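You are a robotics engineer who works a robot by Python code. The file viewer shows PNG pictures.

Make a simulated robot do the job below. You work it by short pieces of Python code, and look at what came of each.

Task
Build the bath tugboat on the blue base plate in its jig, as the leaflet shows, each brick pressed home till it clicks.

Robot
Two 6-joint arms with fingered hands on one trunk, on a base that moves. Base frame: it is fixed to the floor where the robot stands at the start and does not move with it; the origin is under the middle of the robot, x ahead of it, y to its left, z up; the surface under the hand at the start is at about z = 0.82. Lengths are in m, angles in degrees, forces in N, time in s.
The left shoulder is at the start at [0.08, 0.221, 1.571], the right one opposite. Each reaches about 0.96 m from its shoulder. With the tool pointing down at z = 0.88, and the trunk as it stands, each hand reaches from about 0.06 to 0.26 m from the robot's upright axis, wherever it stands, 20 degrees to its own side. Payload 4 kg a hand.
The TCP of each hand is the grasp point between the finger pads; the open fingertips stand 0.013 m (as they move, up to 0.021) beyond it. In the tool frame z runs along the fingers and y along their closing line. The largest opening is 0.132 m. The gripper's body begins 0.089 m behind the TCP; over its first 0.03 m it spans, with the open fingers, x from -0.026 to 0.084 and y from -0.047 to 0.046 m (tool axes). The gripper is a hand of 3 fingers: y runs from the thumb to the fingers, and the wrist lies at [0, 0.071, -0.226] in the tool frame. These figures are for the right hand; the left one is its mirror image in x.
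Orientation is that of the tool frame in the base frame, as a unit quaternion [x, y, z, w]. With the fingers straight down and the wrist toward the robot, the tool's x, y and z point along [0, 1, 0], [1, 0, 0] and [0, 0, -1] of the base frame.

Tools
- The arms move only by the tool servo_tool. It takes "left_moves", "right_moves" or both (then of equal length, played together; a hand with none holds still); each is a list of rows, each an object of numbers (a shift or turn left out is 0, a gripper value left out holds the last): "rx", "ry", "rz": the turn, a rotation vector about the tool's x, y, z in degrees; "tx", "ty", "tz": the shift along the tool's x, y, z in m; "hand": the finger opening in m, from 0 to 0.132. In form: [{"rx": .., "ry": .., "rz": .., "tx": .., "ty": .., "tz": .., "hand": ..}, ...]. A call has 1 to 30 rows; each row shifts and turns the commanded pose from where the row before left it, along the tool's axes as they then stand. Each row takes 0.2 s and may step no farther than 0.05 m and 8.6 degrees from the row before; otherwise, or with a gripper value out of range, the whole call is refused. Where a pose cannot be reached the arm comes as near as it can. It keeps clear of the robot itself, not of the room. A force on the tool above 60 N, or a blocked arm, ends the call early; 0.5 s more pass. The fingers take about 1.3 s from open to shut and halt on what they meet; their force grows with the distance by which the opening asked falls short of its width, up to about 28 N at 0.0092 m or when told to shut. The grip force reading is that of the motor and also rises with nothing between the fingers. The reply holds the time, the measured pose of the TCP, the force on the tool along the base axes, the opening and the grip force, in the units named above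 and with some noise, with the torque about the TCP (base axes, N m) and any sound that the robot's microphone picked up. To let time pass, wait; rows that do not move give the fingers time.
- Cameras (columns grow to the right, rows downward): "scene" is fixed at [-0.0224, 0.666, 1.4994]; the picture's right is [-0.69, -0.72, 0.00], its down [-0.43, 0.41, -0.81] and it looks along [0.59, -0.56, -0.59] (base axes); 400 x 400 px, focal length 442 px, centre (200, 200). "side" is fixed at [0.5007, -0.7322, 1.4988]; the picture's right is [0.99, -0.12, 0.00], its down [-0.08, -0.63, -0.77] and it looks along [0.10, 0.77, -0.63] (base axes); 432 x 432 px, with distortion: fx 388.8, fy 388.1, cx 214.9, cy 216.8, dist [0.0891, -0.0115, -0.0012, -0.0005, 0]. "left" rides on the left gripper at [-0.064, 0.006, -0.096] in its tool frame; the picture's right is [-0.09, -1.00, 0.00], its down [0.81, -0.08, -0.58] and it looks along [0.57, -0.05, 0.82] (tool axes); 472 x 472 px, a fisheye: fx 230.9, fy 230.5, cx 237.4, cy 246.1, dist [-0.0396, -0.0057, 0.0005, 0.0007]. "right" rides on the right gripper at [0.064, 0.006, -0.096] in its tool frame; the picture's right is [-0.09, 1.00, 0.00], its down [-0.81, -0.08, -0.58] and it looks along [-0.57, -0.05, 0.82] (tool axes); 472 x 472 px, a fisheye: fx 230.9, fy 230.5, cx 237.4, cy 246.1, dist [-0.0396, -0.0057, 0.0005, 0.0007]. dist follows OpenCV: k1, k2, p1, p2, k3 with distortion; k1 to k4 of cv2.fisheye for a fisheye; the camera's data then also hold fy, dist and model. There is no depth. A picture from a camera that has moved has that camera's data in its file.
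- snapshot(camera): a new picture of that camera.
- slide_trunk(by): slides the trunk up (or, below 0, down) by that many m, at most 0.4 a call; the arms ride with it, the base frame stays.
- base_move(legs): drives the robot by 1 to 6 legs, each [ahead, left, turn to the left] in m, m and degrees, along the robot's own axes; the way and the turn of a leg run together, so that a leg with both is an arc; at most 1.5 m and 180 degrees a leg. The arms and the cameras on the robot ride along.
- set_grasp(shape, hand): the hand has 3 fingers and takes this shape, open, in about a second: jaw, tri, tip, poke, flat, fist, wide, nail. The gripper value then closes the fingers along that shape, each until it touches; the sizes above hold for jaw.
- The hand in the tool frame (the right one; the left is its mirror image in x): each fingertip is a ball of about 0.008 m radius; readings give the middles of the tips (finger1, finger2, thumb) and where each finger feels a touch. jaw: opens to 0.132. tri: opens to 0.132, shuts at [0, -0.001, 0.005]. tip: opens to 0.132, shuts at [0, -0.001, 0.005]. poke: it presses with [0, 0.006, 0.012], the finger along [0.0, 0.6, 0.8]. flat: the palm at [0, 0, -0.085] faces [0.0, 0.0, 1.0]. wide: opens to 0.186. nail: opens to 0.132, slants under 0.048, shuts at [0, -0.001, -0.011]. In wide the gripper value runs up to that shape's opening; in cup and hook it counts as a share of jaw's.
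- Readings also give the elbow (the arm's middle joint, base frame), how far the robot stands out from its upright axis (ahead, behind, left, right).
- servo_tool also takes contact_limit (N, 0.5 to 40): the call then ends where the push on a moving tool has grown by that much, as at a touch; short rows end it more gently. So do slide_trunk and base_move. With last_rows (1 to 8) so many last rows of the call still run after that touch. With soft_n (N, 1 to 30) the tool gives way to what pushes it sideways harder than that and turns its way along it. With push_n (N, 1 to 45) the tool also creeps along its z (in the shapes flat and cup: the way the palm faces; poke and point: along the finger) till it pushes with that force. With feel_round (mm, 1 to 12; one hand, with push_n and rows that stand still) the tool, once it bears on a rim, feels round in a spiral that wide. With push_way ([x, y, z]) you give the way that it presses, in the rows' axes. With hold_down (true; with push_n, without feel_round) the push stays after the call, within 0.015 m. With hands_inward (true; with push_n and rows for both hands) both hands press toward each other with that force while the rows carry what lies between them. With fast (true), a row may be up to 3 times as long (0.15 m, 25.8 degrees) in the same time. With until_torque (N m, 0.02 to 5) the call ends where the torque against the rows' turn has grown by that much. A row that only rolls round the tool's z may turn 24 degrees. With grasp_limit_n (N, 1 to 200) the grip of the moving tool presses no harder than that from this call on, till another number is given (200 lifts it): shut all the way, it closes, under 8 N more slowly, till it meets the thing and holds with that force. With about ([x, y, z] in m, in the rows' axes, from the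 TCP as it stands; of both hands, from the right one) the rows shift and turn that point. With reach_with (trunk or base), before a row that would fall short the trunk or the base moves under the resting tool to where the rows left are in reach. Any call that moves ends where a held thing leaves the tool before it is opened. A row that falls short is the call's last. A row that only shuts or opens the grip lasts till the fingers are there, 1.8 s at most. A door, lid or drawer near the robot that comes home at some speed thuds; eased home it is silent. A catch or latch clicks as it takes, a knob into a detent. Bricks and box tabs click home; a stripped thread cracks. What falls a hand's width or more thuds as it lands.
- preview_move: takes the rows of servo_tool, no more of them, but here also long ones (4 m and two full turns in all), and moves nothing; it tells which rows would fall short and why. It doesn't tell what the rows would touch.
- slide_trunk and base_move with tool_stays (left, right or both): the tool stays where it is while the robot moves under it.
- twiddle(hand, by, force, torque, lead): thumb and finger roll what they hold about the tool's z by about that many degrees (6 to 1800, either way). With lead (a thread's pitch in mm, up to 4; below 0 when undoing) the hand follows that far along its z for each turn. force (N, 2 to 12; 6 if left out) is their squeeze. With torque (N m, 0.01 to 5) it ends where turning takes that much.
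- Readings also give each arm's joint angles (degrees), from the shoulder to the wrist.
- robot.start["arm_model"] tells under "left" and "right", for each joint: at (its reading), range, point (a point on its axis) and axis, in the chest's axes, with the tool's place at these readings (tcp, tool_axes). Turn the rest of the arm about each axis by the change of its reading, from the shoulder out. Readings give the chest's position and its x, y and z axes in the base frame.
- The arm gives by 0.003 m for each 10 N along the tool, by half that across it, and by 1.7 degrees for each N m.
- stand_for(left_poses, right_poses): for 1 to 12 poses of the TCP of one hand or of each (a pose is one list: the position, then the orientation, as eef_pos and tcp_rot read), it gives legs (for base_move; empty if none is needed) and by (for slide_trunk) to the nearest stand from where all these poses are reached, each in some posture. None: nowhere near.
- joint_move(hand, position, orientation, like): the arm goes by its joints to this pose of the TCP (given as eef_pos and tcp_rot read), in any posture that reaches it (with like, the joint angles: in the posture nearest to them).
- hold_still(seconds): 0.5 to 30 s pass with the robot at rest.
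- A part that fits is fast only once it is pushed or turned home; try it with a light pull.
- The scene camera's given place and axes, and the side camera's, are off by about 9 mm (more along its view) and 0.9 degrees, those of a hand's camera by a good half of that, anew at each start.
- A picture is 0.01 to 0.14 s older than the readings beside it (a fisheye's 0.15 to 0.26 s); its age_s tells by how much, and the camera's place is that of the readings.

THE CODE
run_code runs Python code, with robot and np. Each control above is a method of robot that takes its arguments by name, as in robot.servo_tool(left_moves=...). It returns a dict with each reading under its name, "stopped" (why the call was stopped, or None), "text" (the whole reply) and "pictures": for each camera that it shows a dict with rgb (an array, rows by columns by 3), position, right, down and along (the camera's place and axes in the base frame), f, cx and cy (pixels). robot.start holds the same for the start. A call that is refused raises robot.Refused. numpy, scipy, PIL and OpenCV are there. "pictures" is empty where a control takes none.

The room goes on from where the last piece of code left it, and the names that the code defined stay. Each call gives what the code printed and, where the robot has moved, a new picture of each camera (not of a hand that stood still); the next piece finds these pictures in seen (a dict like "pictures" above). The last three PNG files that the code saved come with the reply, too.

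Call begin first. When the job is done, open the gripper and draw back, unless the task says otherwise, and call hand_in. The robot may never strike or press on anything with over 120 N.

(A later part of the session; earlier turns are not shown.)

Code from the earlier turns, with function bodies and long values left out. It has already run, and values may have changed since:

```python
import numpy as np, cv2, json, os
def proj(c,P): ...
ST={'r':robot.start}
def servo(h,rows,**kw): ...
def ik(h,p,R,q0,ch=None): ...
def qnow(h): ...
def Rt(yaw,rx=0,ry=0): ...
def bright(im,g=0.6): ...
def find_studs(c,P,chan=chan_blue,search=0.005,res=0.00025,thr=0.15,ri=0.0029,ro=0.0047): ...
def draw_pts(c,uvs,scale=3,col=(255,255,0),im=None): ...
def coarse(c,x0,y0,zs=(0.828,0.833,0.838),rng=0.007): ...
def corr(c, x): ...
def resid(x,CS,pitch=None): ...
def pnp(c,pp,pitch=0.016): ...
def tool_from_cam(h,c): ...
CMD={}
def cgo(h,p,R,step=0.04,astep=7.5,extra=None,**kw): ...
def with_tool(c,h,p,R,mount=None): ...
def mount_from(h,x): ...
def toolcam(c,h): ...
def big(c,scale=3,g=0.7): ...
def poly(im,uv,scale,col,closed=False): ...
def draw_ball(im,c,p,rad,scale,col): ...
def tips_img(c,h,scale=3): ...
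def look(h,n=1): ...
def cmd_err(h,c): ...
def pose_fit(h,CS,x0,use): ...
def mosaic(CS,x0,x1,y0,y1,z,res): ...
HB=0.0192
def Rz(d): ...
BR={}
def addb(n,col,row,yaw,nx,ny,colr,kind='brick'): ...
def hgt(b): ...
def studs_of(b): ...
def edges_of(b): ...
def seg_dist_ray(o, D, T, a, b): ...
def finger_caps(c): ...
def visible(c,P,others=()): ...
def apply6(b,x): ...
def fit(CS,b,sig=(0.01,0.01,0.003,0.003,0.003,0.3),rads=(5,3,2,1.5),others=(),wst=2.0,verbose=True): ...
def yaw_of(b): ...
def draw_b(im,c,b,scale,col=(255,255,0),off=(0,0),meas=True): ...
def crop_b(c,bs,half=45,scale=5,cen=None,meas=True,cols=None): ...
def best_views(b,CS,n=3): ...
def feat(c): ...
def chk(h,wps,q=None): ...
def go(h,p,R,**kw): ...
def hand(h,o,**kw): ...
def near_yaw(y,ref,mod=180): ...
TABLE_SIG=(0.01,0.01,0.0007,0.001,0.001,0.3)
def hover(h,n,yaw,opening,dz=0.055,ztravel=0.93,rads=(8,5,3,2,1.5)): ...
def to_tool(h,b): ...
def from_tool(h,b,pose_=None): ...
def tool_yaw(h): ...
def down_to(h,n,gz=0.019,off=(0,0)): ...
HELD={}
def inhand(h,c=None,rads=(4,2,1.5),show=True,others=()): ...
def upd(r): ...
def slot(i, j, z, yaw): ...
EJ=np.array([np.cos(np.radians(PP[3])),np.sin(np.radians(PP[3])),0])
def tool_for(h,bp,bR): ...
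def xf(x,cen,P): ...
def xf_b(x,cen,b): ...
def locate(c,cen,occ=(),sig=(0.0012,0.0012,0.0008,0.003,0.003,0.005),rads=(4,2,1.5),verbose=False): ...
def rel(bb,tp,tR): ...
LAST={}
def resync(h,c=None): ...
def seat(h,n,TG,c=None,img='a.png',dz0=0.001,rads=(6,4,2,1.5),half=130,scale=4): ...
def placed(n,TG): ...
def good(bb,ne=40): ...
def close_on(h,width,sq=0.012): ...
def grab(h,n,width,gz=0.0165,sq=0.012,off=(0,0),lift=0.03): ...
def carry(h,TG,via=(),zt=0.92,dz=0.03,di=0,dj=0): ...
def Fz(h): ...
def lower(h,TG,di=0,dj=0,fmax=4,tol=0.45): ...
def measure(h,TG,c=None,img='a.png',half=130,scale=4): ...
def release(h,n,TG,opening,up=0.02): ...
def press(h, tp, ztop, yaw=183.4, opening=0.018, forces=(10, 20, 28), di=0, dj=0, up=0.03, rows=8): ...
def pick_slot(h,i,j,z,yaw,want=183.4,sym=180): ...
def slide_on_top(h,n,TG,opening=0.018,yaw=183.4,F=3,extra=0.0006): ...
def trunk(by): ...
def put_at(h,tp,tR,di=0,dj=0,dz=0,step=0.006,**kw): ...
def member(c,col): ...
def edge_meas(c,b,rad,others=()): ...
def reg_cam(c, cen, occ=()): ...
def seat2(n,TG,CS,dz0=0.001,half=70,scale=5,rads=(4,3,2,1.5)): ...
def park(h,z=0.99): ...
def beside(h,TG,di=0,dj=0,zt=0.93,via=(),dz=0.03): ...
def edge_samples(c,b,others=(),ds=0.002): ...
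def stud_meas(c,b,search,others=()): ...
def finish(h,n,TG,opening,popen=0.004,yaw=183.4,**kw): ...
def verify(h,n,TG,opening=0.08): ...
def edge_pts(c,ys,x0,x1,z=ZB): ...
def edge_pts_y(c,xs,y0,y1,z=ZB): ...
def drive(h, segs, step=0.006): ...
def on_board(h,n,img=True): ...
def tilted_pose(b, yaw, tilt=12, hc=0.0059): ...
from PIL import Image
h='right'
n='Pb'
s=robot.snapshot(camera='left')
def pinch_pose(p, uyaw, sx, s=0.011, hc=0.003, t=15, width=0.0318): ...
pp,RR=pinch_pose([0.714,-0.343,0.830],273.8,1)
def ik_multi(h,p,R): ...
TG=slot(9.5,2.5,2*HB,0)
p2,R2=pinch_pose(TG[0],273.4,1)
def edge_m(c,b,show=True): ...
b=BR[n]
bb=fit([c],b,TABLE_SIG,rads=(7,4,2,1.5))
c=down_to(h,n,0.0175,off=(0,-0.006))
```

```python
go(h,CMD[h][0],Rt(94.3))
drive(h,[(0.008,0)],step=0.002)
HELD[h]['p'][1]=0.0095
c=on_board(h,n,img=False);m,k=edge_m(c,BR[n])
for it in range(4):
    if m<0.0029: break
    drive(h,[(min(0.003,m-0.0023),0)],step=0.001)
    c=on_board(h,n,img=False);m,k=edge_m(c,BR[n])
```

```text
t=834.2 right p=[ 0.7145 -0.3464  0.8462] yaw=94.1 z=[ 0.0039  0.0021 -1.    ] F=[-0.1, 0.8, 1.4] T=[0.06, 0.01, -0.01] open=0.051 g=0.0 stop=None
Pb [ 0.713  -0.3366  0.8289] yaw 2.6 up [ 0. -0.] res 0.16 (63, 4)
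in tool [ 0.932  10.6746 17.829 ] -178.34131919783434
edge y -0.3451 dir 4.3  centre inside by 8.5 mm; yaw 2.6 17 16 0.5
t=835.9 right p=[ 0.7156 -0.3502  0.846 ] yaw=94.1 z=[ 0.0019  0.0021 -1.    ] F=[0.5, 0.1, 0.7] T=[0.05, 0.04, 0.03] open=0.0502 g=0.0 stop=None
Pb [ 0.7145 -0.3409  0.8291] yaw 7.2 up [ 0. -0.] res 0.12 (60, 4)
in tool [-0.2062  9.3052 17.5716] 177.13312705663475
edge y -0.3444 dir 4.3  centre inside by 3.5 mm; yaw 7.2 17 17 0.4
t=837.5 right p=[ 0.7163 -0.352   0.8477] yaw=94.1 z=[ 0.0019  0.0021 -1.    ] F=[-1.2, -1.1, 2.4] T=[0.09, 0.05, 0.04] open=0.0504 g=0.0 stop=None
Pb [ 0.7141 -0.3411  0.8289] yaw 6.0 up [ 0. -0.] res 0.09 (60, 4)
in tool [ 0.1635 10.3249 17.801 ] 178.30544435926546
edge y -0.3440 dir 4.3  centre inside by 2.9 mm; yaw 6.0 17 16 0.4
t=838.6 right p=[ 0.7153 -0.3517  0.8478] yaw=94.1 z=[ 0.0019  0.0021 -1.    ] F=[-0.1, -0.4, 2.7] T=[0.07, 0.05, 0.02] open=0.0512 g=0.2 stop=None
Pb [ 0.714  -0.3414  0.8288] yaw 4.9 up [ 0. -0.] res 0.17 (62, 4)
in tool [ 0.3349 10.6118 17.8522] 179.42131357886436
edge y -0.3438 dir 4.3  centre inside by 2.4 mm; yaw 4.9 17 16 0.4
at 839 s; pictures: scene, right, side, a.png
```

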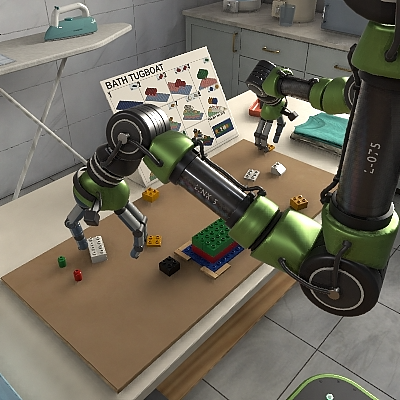

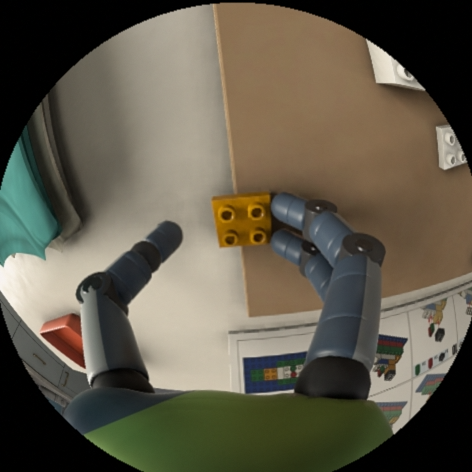

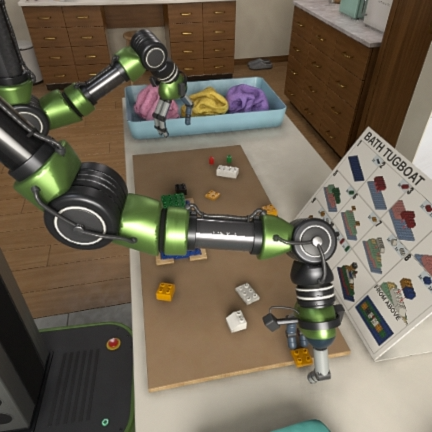

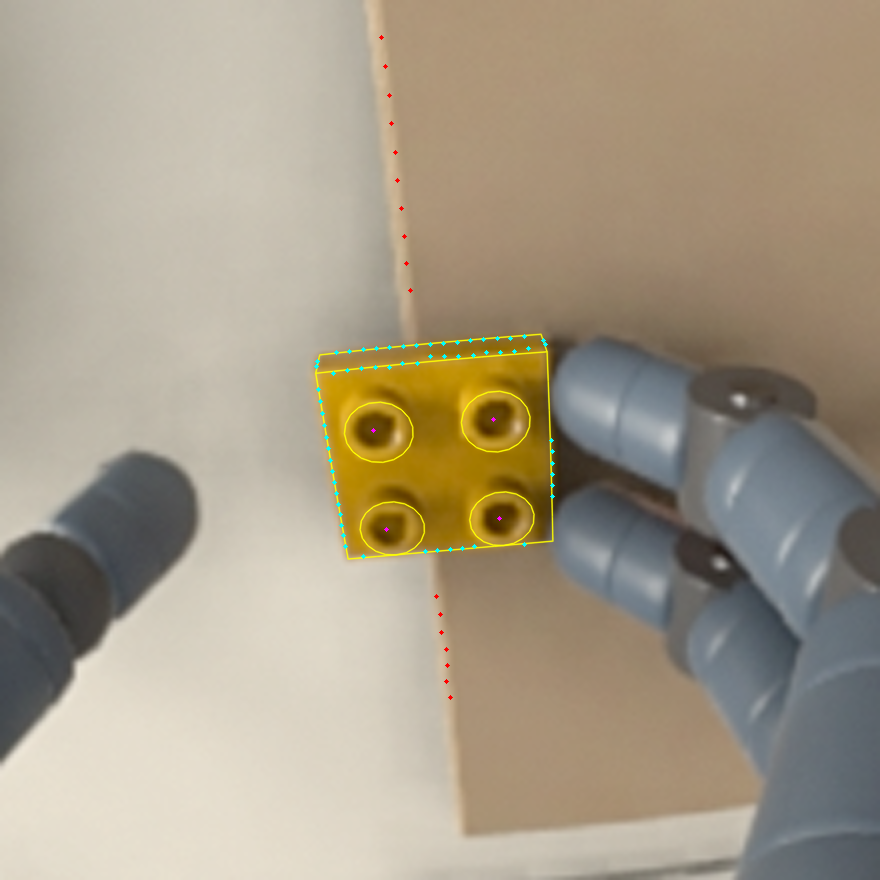

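```python
p,R=CMD[h]
go(h,p+[0,0.003,0.001],R,step=0.002);go(h,p+[0,0.003,0.03],R,step=0.008)
c=look(h);BR[n]=fit([c],BR[n],TABLE_SIG,rads=(7,4,2,1.5));m,k=edge_m(c,BR[n])
go(h,[p[0],p[1],1.0],R,step=0.03)
go(h,[0.47,-0.42,1.0],Rt(115))
r=upd(robot.base_move(legs=[[0,-0.22,0]]));print(r['stopped'],r['robot x, y, heading'],r['chest position'])
resync('left');resync('right');print(CMD['left'][0],CMD['right'][0])
```

```text
Pb [ 0.7148 -0.3417  0.8285] yaw 4.7 up [ 0. -0.] res 0.20 (71, 4)
edge y -0.3440 dir 4.4  centre inside by 2.3 mm; yaw 4.7 17 17 0.3
None [0.0891, -0.2205, -0.3] [0.0928, -0.2226, 1.4624]
[0.5208 0.1399 0.9801] [ 0.4699 -0.6397  1.0006]
at 848 s; pictures: scene, right, left, side, a.png
```

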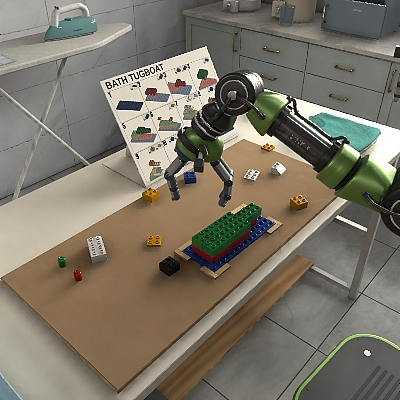

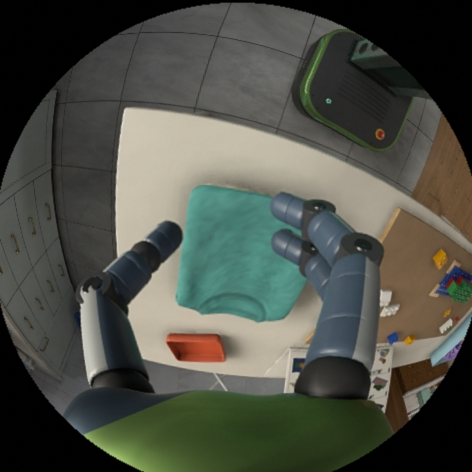

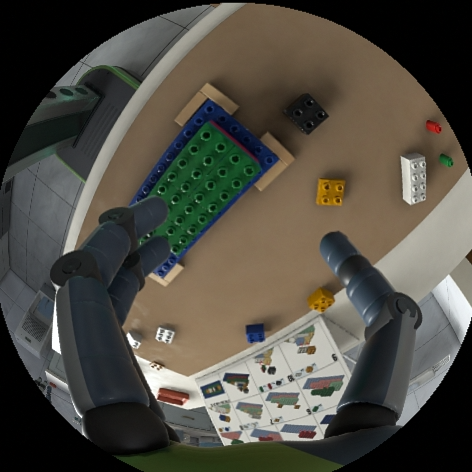

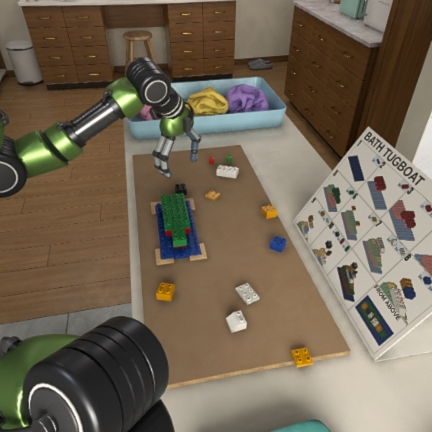

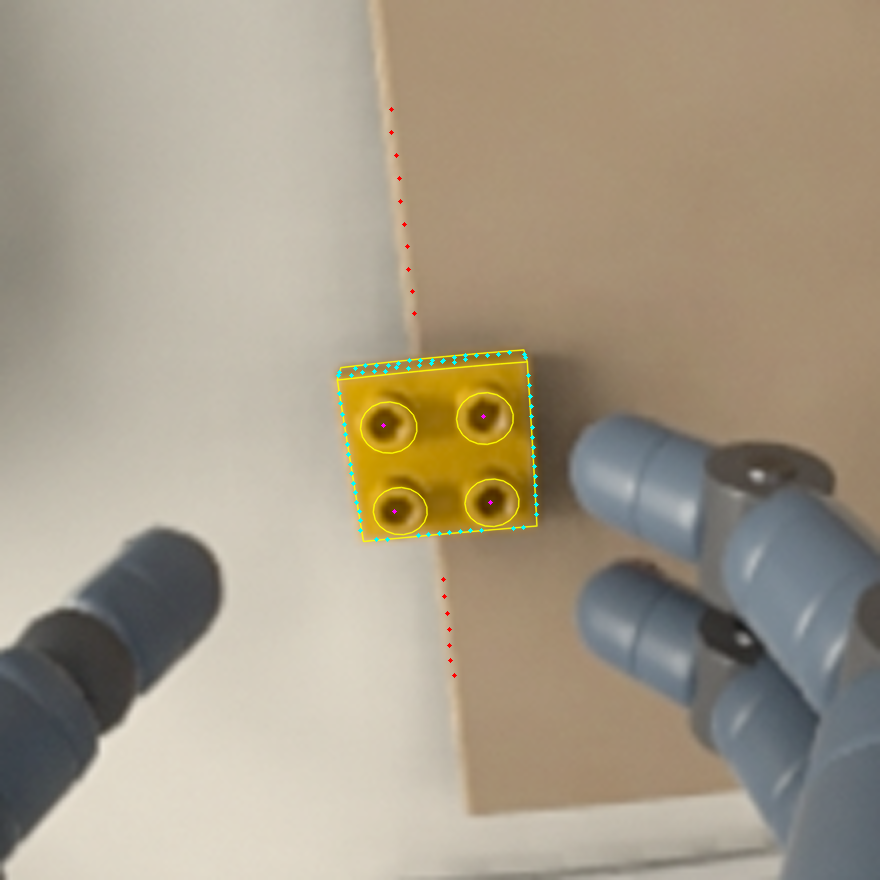

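```python
h='left'
b=BR[n]
pp,RR=pinch_pose(b['p'],yaw_of(b)+270,1,s=0.012,hc=0.003)
go(h,[0.58,-0.10,0.98],Rt(205),extra={'hand':0.040})
go(h,[pp[0]-0.02,pp[1]+0.02,0.93],RR)
go(h,pp+[0,0,0.035],RR,step=0.015)
c=resync(h)
c=look(h);print(cmd_err(h,c),qnow(h))
bb=fit([c],b,TABLE_SIG,rads=(10,7,4,2,1.5));BR[n]=bb
m,k=edge_m(c,bb)
```

```text
(array([ 0.1, -0.3,  0.2]), array([0.01, 0.02, 0.05])) [ -33.8   33.7    0.    50.1  -24.4  -53.9 -112.7]
Pb [ 0.7126 -0.3445  0.8294] yaw 4.9 up [ 0. -0.] res 0.11 (73, 4)
edge y -0.3466 dir 4.3  centre inside by 2.0 mm; yaw 4.9 17 17 0.3
at 855 s; pictures: scene, left, side, a.png
```

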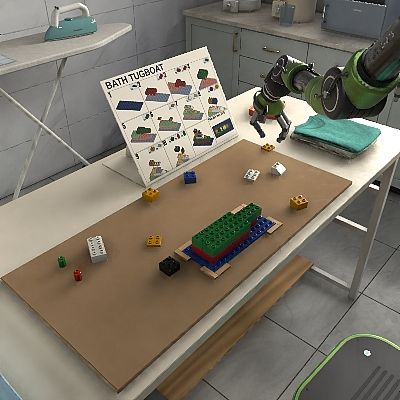

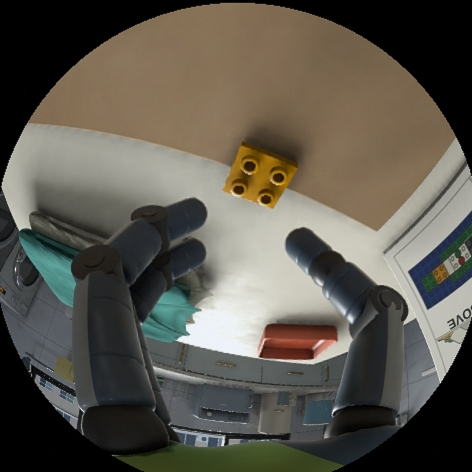

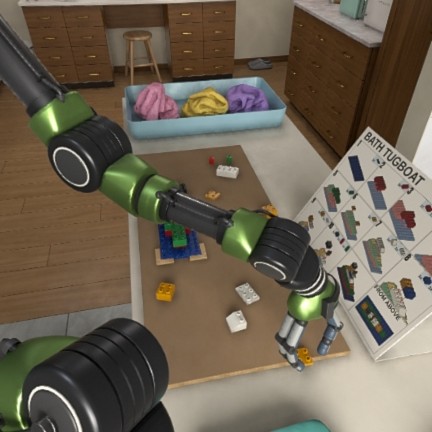

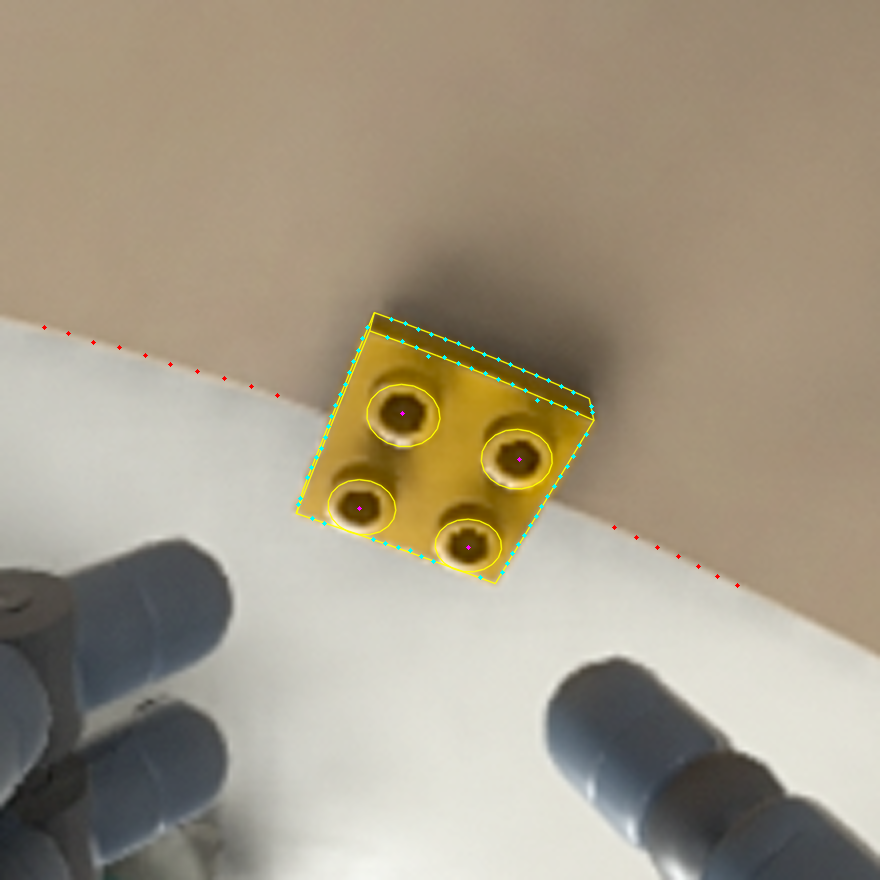

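```python
b=BR[n]
hand(h,0.037)
pp,RR=pinch_pose(b['p'],yaw_of(b)+270,1,s=0.012,hc=0.014)
go(h,pp+[0,0,0.008],RR,step=0.008);go(h,pp,RR,step=0.004)
c=look(h);bb=fit([c],b,TABLE_SIG,rads=(5,3,2,1.5));BR[n]=b=bb
def tips_in(b,r=None):
    r=r or ST['r'];p,R=CMD[h];T=np.array(r[h+'_fingertips'])
    return np.round(((p+T@R.T)-b['p'])@b['R']*1000,1)
print(tips_in(b))
for hc in (0.011,0.009,0.0075,0.006,0.005,0.004,0.003,0.002):
    pp,RR=pinch_pose(b['p'],yaw_of(b)+270,1,s=0.012,hc=hc)
    go(h,pp,RR,step=0.002);r=servo(h,[{},{}])
    print(hc,r[h+'_mean force'],r.get(h+'_touch'))
    if np.linalg.norm(r[h+'_mean force'])>1.2 or any(x is not None for x in (r.get(h+'_touch') or [])): break
c=look(h);bb=fit([c],b,TABLE_SIG,rads=(5,3,2,1.5));BR[n]=b=bb;print(tips_in(b))
Image.fromarray(crop_b(c,[bb],90,5)).save('a.png')
```

```text
Pb [ 0.7135 -0.3443  0.8293] yaw 4.6 up [ 0. -0.] res 0.13 (68, 4)
[[-27.9 -12.6  14.8]
 [-21.3 -34.9  21.5]
 [ 27.4 -10.2  13.4]]
0.011 [-0.53, -0.03, -0.36] None
0.009 [-0.12, 0.16, -0.17] None
0.0075 [0.03, -0.16, 0.08] None
0.006 [-0.17, -0.08, -0.13] None
0.005 [0.18, -0.17, 0.23] None
0.004 [0.33, -0.61, 0.13] [None, None, [-0.0087, -0.031, 0.0026]]
Pb [ 0.7135 -0.3448  0.8304] yaw 4.9 up [ 0. -0.] res 0.12 (65, 4)
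[[-27.  -11.7   3.6]
 [-20.7 -34.1  10.3]
 [ 26.2 -10.6   2.3]]
at 865 s; pictures: scene, left, side, a.png
```

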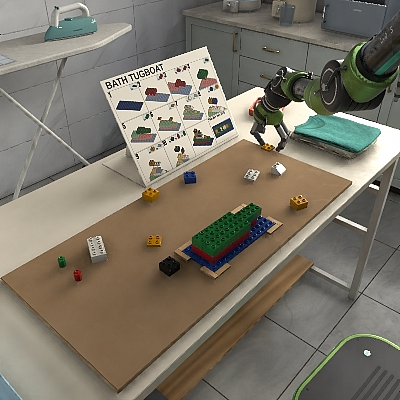

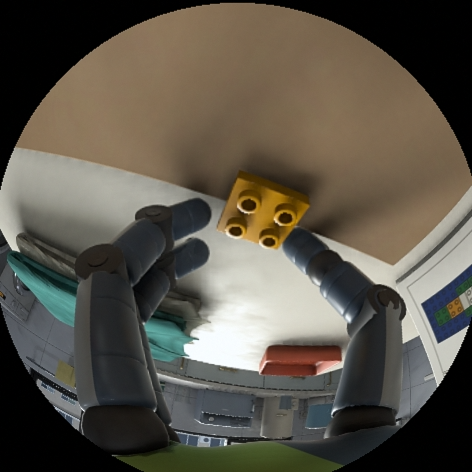

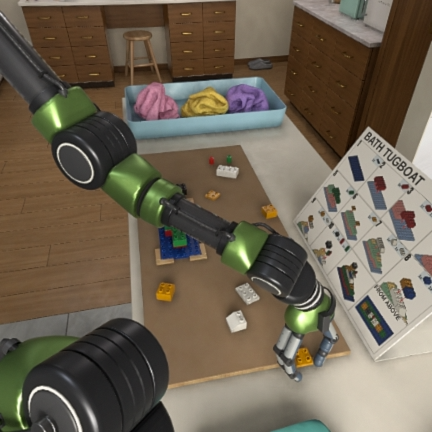

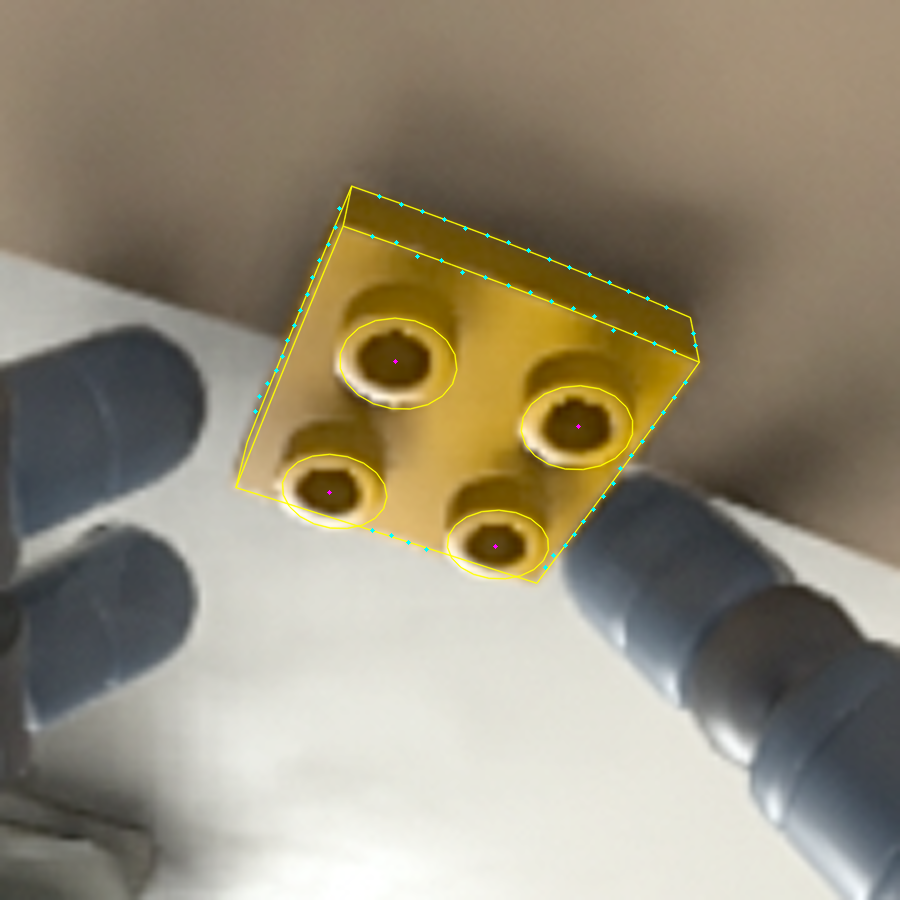

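```python
go(h,CMD[h][0]+[0,-0.0003,0.0006],CMD[h][1])
HELD[h]=to_tool(h,b)
for o in (0.031,0.027,0.023):
    r=servo(h,[{'hand':o},{},{}]);print(o,r['stopped'],r[h+'_opening'],r[h+'_grip_force'],r[h+'_mean force'],r[h+'_fingertips'],r.get(h+'_touch'))
c,bb=inhand(h,rads=(6,4,2,1.5));print(tips_in(bb),np.degrees(bb['R'][:2,2]))
Image.fromarray(crop_b(c,[bb],90,5)).save('a.png')
```

```text
0.031 None 0.03 0.0 [0.17, -0.16, 0.24] [[-0.0122, 0.0235, 0.0064], [0.0115, 0.0242, 0.0044], [0.0, -0.0257, 0.0056]] None
0.027 None 0.026 2.0 [0.15, -0.07, 0.04] [[-0.0131, 0.022, 0.0052], [0.0124, 0.016, 0.0035], [0.0008, -0.0213, 0.0041]] [[-0.0101, 0.0153, 0.0054], None, [-0.0019, -0.0139, 0.0042]]
0.023 None 0.0245 6.9 [0.06, 0.1, -0.12] [[-0.0121, 0.0223, 0.0054], [0.0122, 0.0118, 0.003], [-0.0002, -0.0207, 0.0028]] [[-0.0106, 0.0165, 0.0053], None, [-0.002, -0.0136, 0.0034]]
in hand Pb mm [-17.8  -2.    4.6] up [14.6  6.8] yaw -74.8 res 0.11 (51, 4) open 0.0242 g 2.8
[[-22.  -11.1   3.5]
 [ -7.9 -31.4   9.6]
 [ 21.9 -11.7   2.9]] [-1.4769 -0.7524]
at 869 s; pictures: scene, left, side, a.png
```

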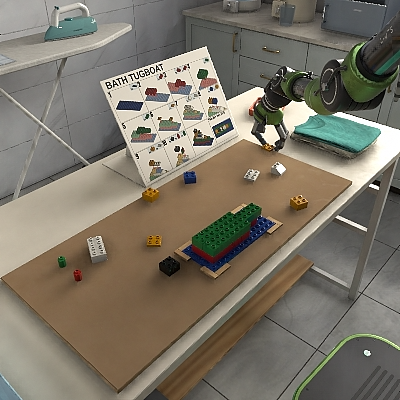

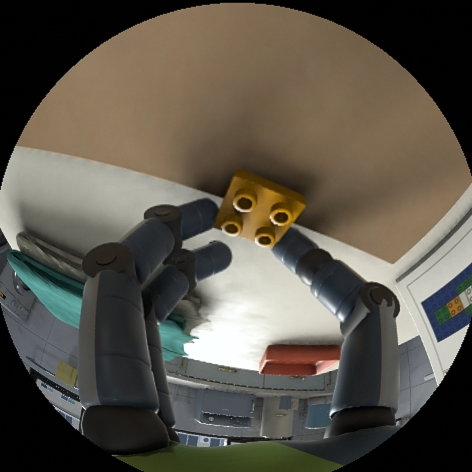

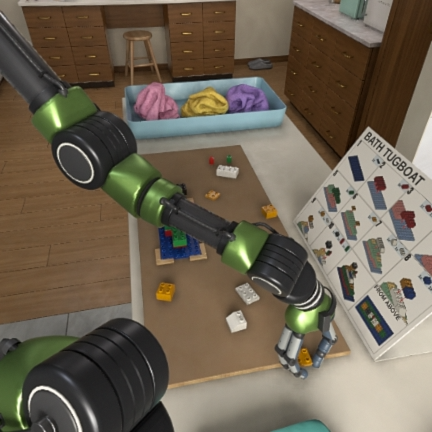

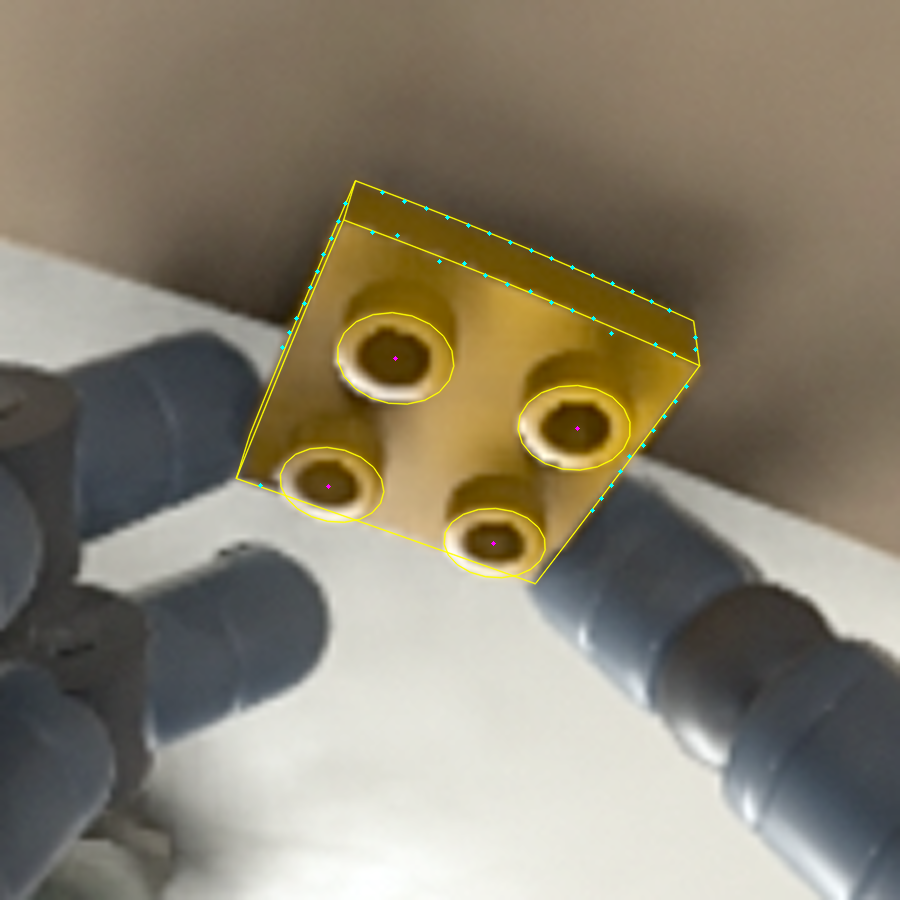

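```python
r=servo(h,[{},{},{}]);print(r['stopped'],r[h+'_opening'],r[h+'_grip_force'],r[h+'_mean force'],r[h+'_fingertips'],r.get(h+'_touch'))
r=servo(h,[{'hand':0.019},{},{},{}]);print(r['stopped'],r[h+'_opening'],r[h+'_grip_force'],r[h+'_mean force'],r[h+'_fingertips'],r.get(h+'_touch'))
r=cgo(h,CMD[h][0]+[0,0,0.004],CMD[h][1],step=0.002);print(r['stopped'],r[h+'_opening'],r[h+'_grip_force'],r[h+'_force'],r[h+'_fingertips'],r.get(h+'_touch'))
c,bb=inhand(h,rads=(8,6,4,2,1.5));print(tips_in(bb),np.degrees(bb['R'][:2,2]))
r=servo(h,[{}]*10)
c,bb=inhand(h,rads=(8,6,4,2,1.5));print(tips_in(bb),np.degrees(bb['R'][:2,2]))
Image.fromarray(crop_b(c,[bb],90,5)).save('a.png')
```

```text
None 0.0248 5.0 [0.19, -0.12, 0.27] [[-0.0124, 0.0223, 0.0054], [0.012, 0.0146, 0.0033], [0.0003, -0.0213, 0.0029]] [[-0.0104, 0.0167, 0.0049], None, [-0.0015, -0.0139, 0.0043]]
None 0.0217 8.8 [-0.1, -0.01, 0.06] [[-0.0122, 0.0231, 0.0058], [0.0117, 0.0104, 0.0028], [-0.0004, -0.019, 0.0034]] [[-0.0103, 0.0163, 0.0058], None, [-0.0021, -0.0126, 0.0043]]
None 0.0218 7.5 [0.2, -0.1, 0.0] [[-0.0122, 0.0231, 0.0058], [0.0117, 0.0104, 0.0028], [0.0003, -0.0197, 0.0033]] [[-0.0101, 0.0166, 0.0061], None, [-0.0023, -0.0122, 0.0044]]
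in hand Pb mm [-18.2  -1.8   4.3] up [14.2  6.5] yaw -74.5 res 0.09 (55, 4) open 0.0225 g 11.8
[[-21.5 -12.3   2.5]
 [ -3.7 -30.4  10.2]
 [ 22.2 -12.5   3.5]] [-1.2579 -0.2065]
in hand Pb mm [-18.1  -1.4   4.2] up [13.5  7.1] yaw -74.3 res 0.08 (53, 4) open 0.0225 g 11.0
[[-21.1 -12.3   2.5]
 [ -3.  -30.2  10.4]
 [ 22.6 -12.5   2.9]] [-2.0173  0.1845]
at 876 s; pictures: scene, left, side, a.png
```

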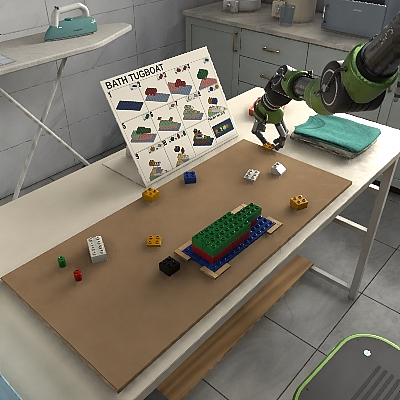

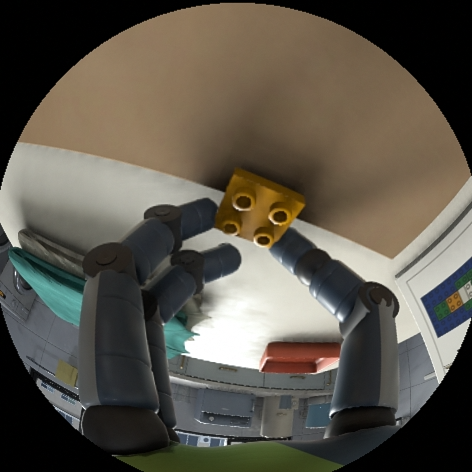

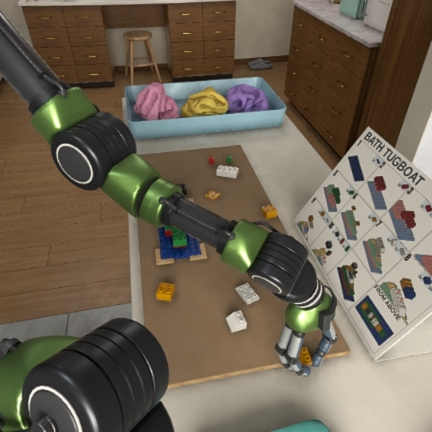

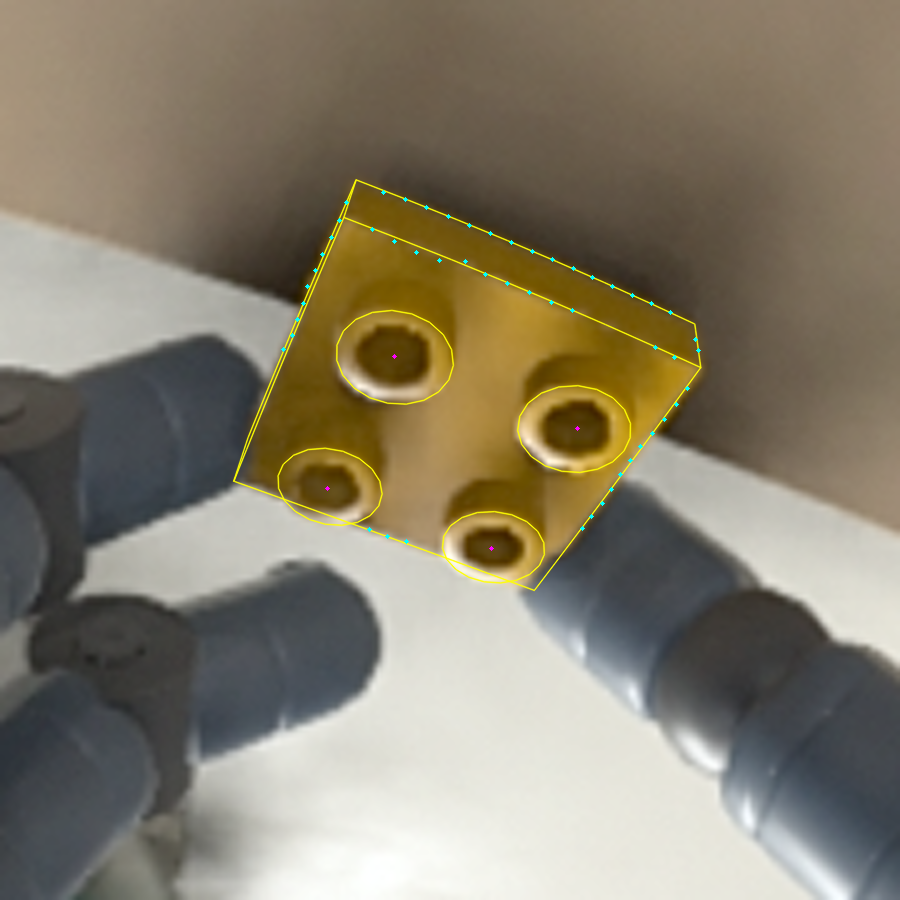

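```python
TG=slot(9.5,2.5,2*HB,0)
p,R=CMD[h]
go(h,p+[-0.004,0.025,0.012],R,step=0.008)
go(h,[p[0]-0.02,p[1]+0.05,0.925],R,step=0.02)
c,bb=inhand(h,rads=(6,4,2,1.5));print(tips_in(bb),np.degrees(bb['R'][:2,2]))
p2,R2=tool_for(h,*TG)
print(chk(h,[([p2[0],p2[1],0.925],R2),(p2,R2)]))
go(h,[p2[0],p2[1],0.925],R2,step=0.03)
tp,tR=measure(h,TG);print(qnow(h),tips_in(LAST['bb']))
```

```text
in hand Pb mm [-17.9  -1.5   4.4] up [13.7  6.4] yaw -74.2 res 0.11 (54, 4) open 0.0225 g 11.1
[[-20.4 -11.7   3.5]
 [ -1.4 -30.1  11. ]
 [ 22.5 -12.1   3.4]] [-1.3636  0.256 ]
True
off slot [-1.5  -0.54 39.89] rot [ 1.  -0.3  0.1] F [0.2 0.1 0. ] | hand [-18.1  -1.8   4.4] g 11.6 0.13 (55, 4) | ref [ 0.8 -1.2 -0.1] 30 116 0.10
[   7.2  -15.5    0.   122.     4.7  -70.9 -163.7] [[-20.6 -11.9   3.7]
 [ -1.5 -30.4  10.9]
 [ 22.3 -12.4   3.2]]
at 883 s; pictures: scene, left, side, a.png
```

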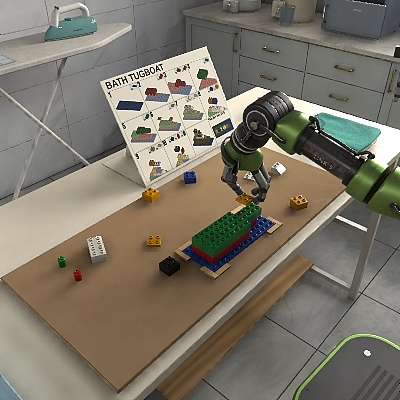

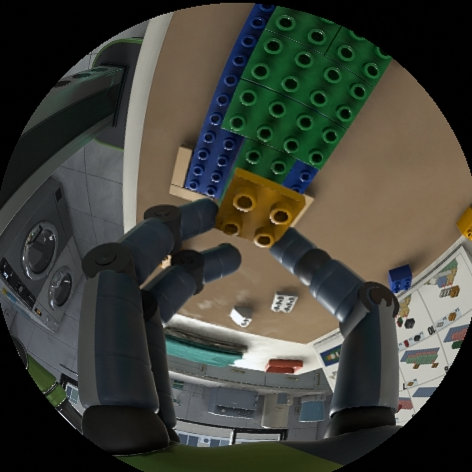

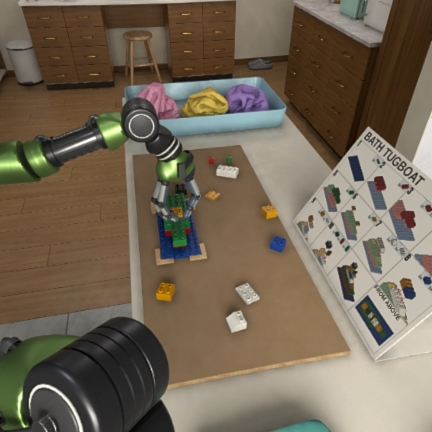

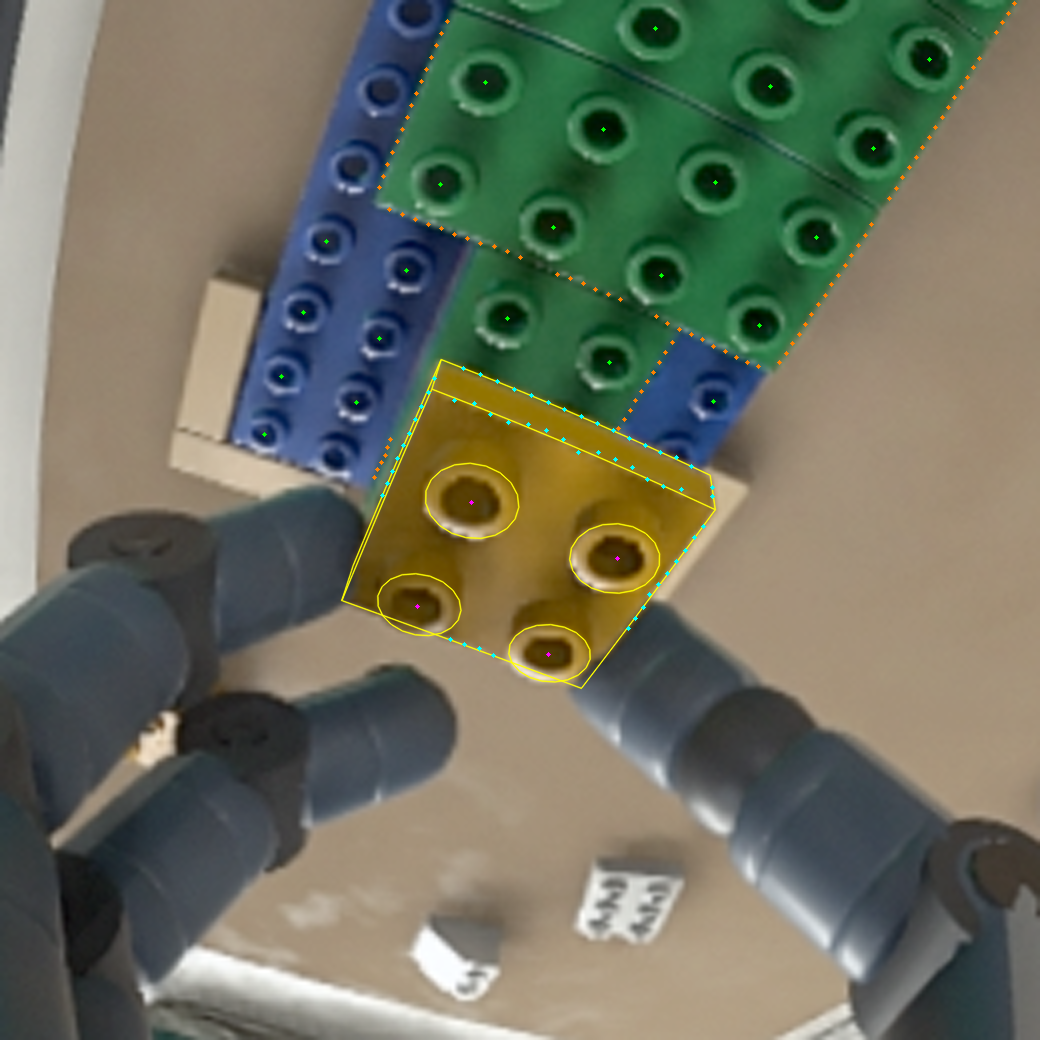

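```python
put_at(h,tp,tR,dz=0.014);tp,tR=measure(h,TG)
for k in range(3):
    put_at(h,tp,tR,dz=0.0065,step=0.004);tp,tR=measure(h,TG);print(ST['r'].get(h+'_touch'))
    if np.hypot(*LAST['d'][:2])<0.4 and abs(LAST['a'][2])<0.6: break
put_at(h,tp,tR,dz=0.004,step=0.002);tp,tR=measure(h,TG);print(ST['r'].get(h+'_touch'),tips_in(LAST['bb']))
```

```text
off slot [ 0.21  0.48 13.8 ] rot [ 0.3 -0.5 -0.3] F [-0.   0.4 -0.2] | hand [-18.   -1.8   4.4] g 11.2 0.12 (54, 4) | ref [ 0.4 -1.1  0.2] 22 95 0.19
off slot [0.52 0.04 7.1 ] rot [0.  0.3 0.3] F [ 0.   0.2 -0.2] | hand [-18.   -1.9   4.5] g 10.9 0.10 (52, 4) | ref [ 0.4 -0.5 -0.5] 22 94 0.16
[[-0.0101, 0.0172, 0.0057], None, [-0.0005, -0.0141, 0.0038]]
off slot [-0.21  0.63  6.1 ] rot [-0.1 -0.2 -0.3] F [-0.   0.   0.4] | hand [-18.2  -1.8   4.2] g 10.9 0.11 (56, 4) | ref [-0.4 -0.6  0.1] 20 89 0.14
[[-0.0096, 0.0175, 0.0056], None, [-0.0025, -0.0139, 0.0038]]
off slot [0.01 0.22 6.36] rot [ 0.2 -0.1 -0. ] F [-0.2 -0.2 -0.1] | hand [-18.1  -1.9   4.4] g 11.4 0.11 (54, 4) | ref [-0.5 -0.7  0.1] 20 93 0.19
[[-0.0098, 0.0173, 0.0054], None, [-0.0017, -0.0142, 0.0044]]
off slot [-0.14 -0.58  3.89] rot [-0.2  0.1  0.2] F [0.5 0.2 0.3] | hand [-18.1  -1.8   4.4] g 11.1 0.13 (54, 4) | ref [ 0.  -0.9  0.2] 19 91 0.15
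[[-0.0109, 0.0176, 0.0046], None, [-0.001, -0.0136, 0.0043]] [[-20.6 -12.    3.8]
 [ -1.4 -30.4  10.7]
 [ 22.3 -12.4   2.9]]
at 892 s; pictures: scene, left, side, a.png
```

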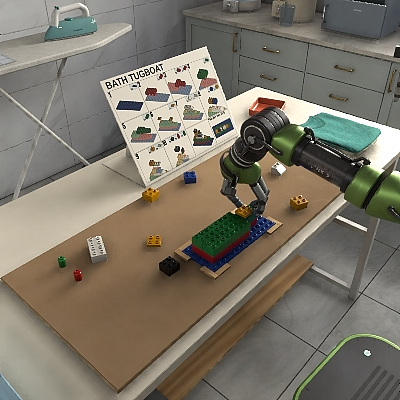

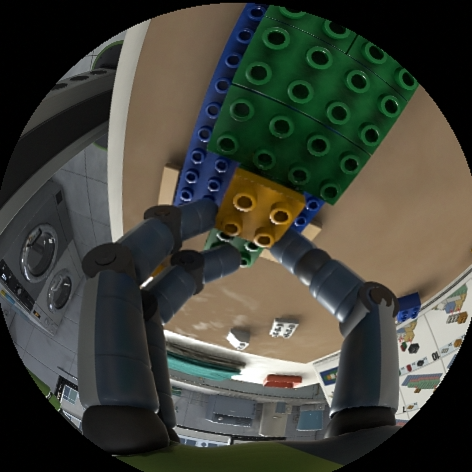

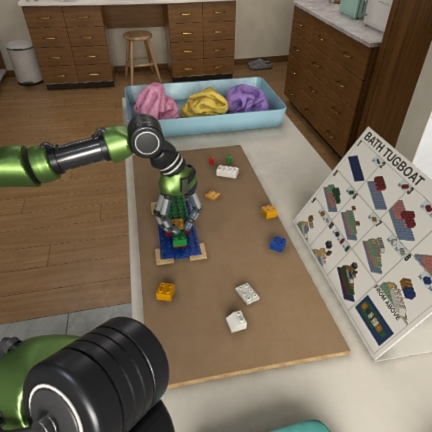

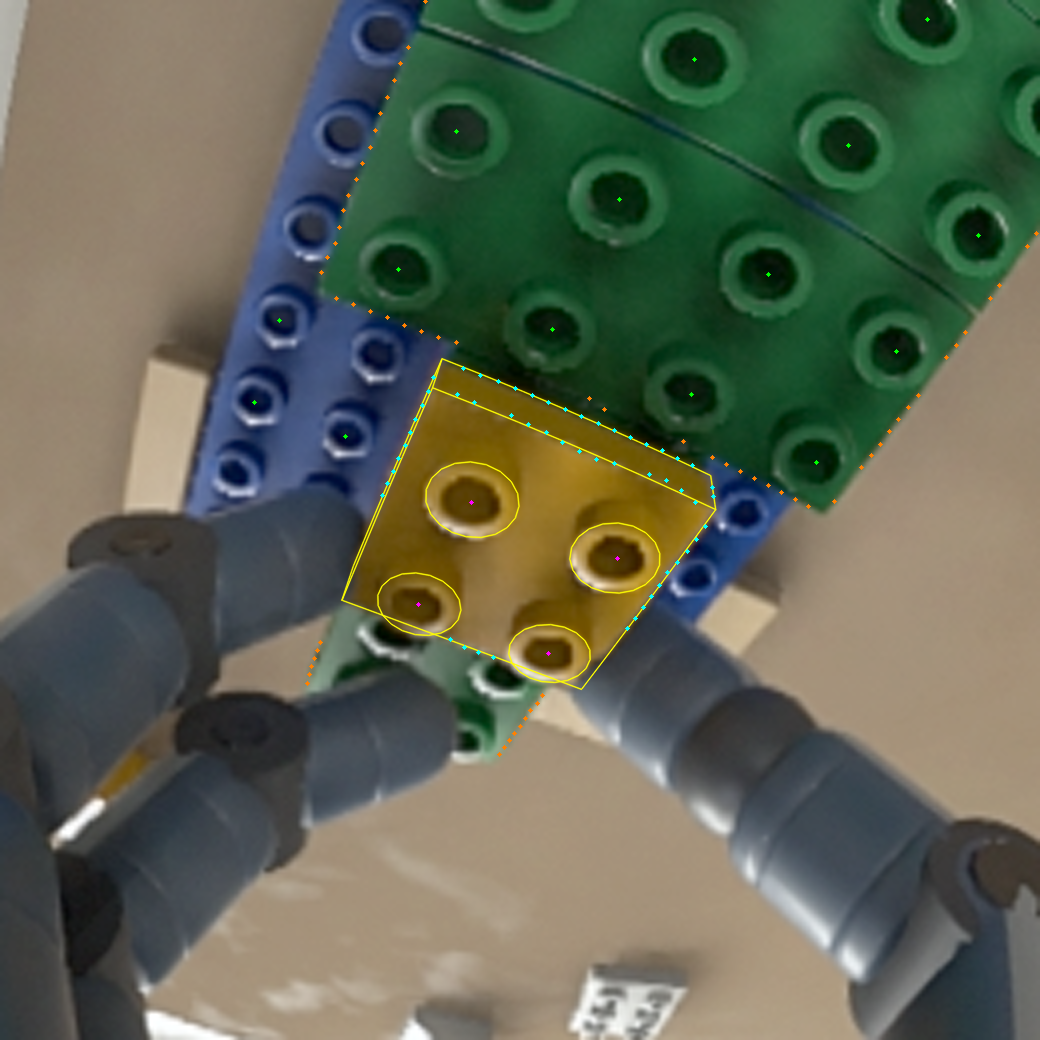

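```python
go(h,CMD[h][0]+0.0004*EJ,CMD[h][1]);measure(h,TG)
go(h,CMD[h][0]-[0,0,0.0008],CMD[h][1]);measure(h,TG);print(ST['r'].get(h+'_touch'))
if np.hypot(*LAST['d'][:2])<0.6:
    for o in (0.026,0.031,0.040):
        r=servo(h,[{'hand':o},{}]);print(o,r['stopped'],r[h+'_grip_force'],r.get(h+'_touch'))
    p,R=CMD[h];go(h,p+[0,0,0.02],R,step=0.006)
    tp,tR=seat(h,n,TG,dz0=0.003)
```

```text
off slot [-0.06 -0.5   3.95] rot [-0.2 -0.1  0.1] F [ 0.   0.1 -0.4] | hand [-18.   -1.8   4.5] g 10.9 0.16 (55, 4) | ref [ 0.4 -0.8  0. ] 19 92 0.14
off slot [-0.67 -0.19  3.54] rot [-0.2  0.2  0.3] F [-0.3 -0.2 -0.5] | hand [-18.1  -1.8   4.3] g 11.6 0.12 (56, 4) | ref [ 0.1 -1.3 -0.2] 19 87 0.13
[[-0.0105, 0.0167, 0.0047], None, [-0.0023, -0.0146, 0.0044]]
at 893 s; pictures: scene, side, a.png
```

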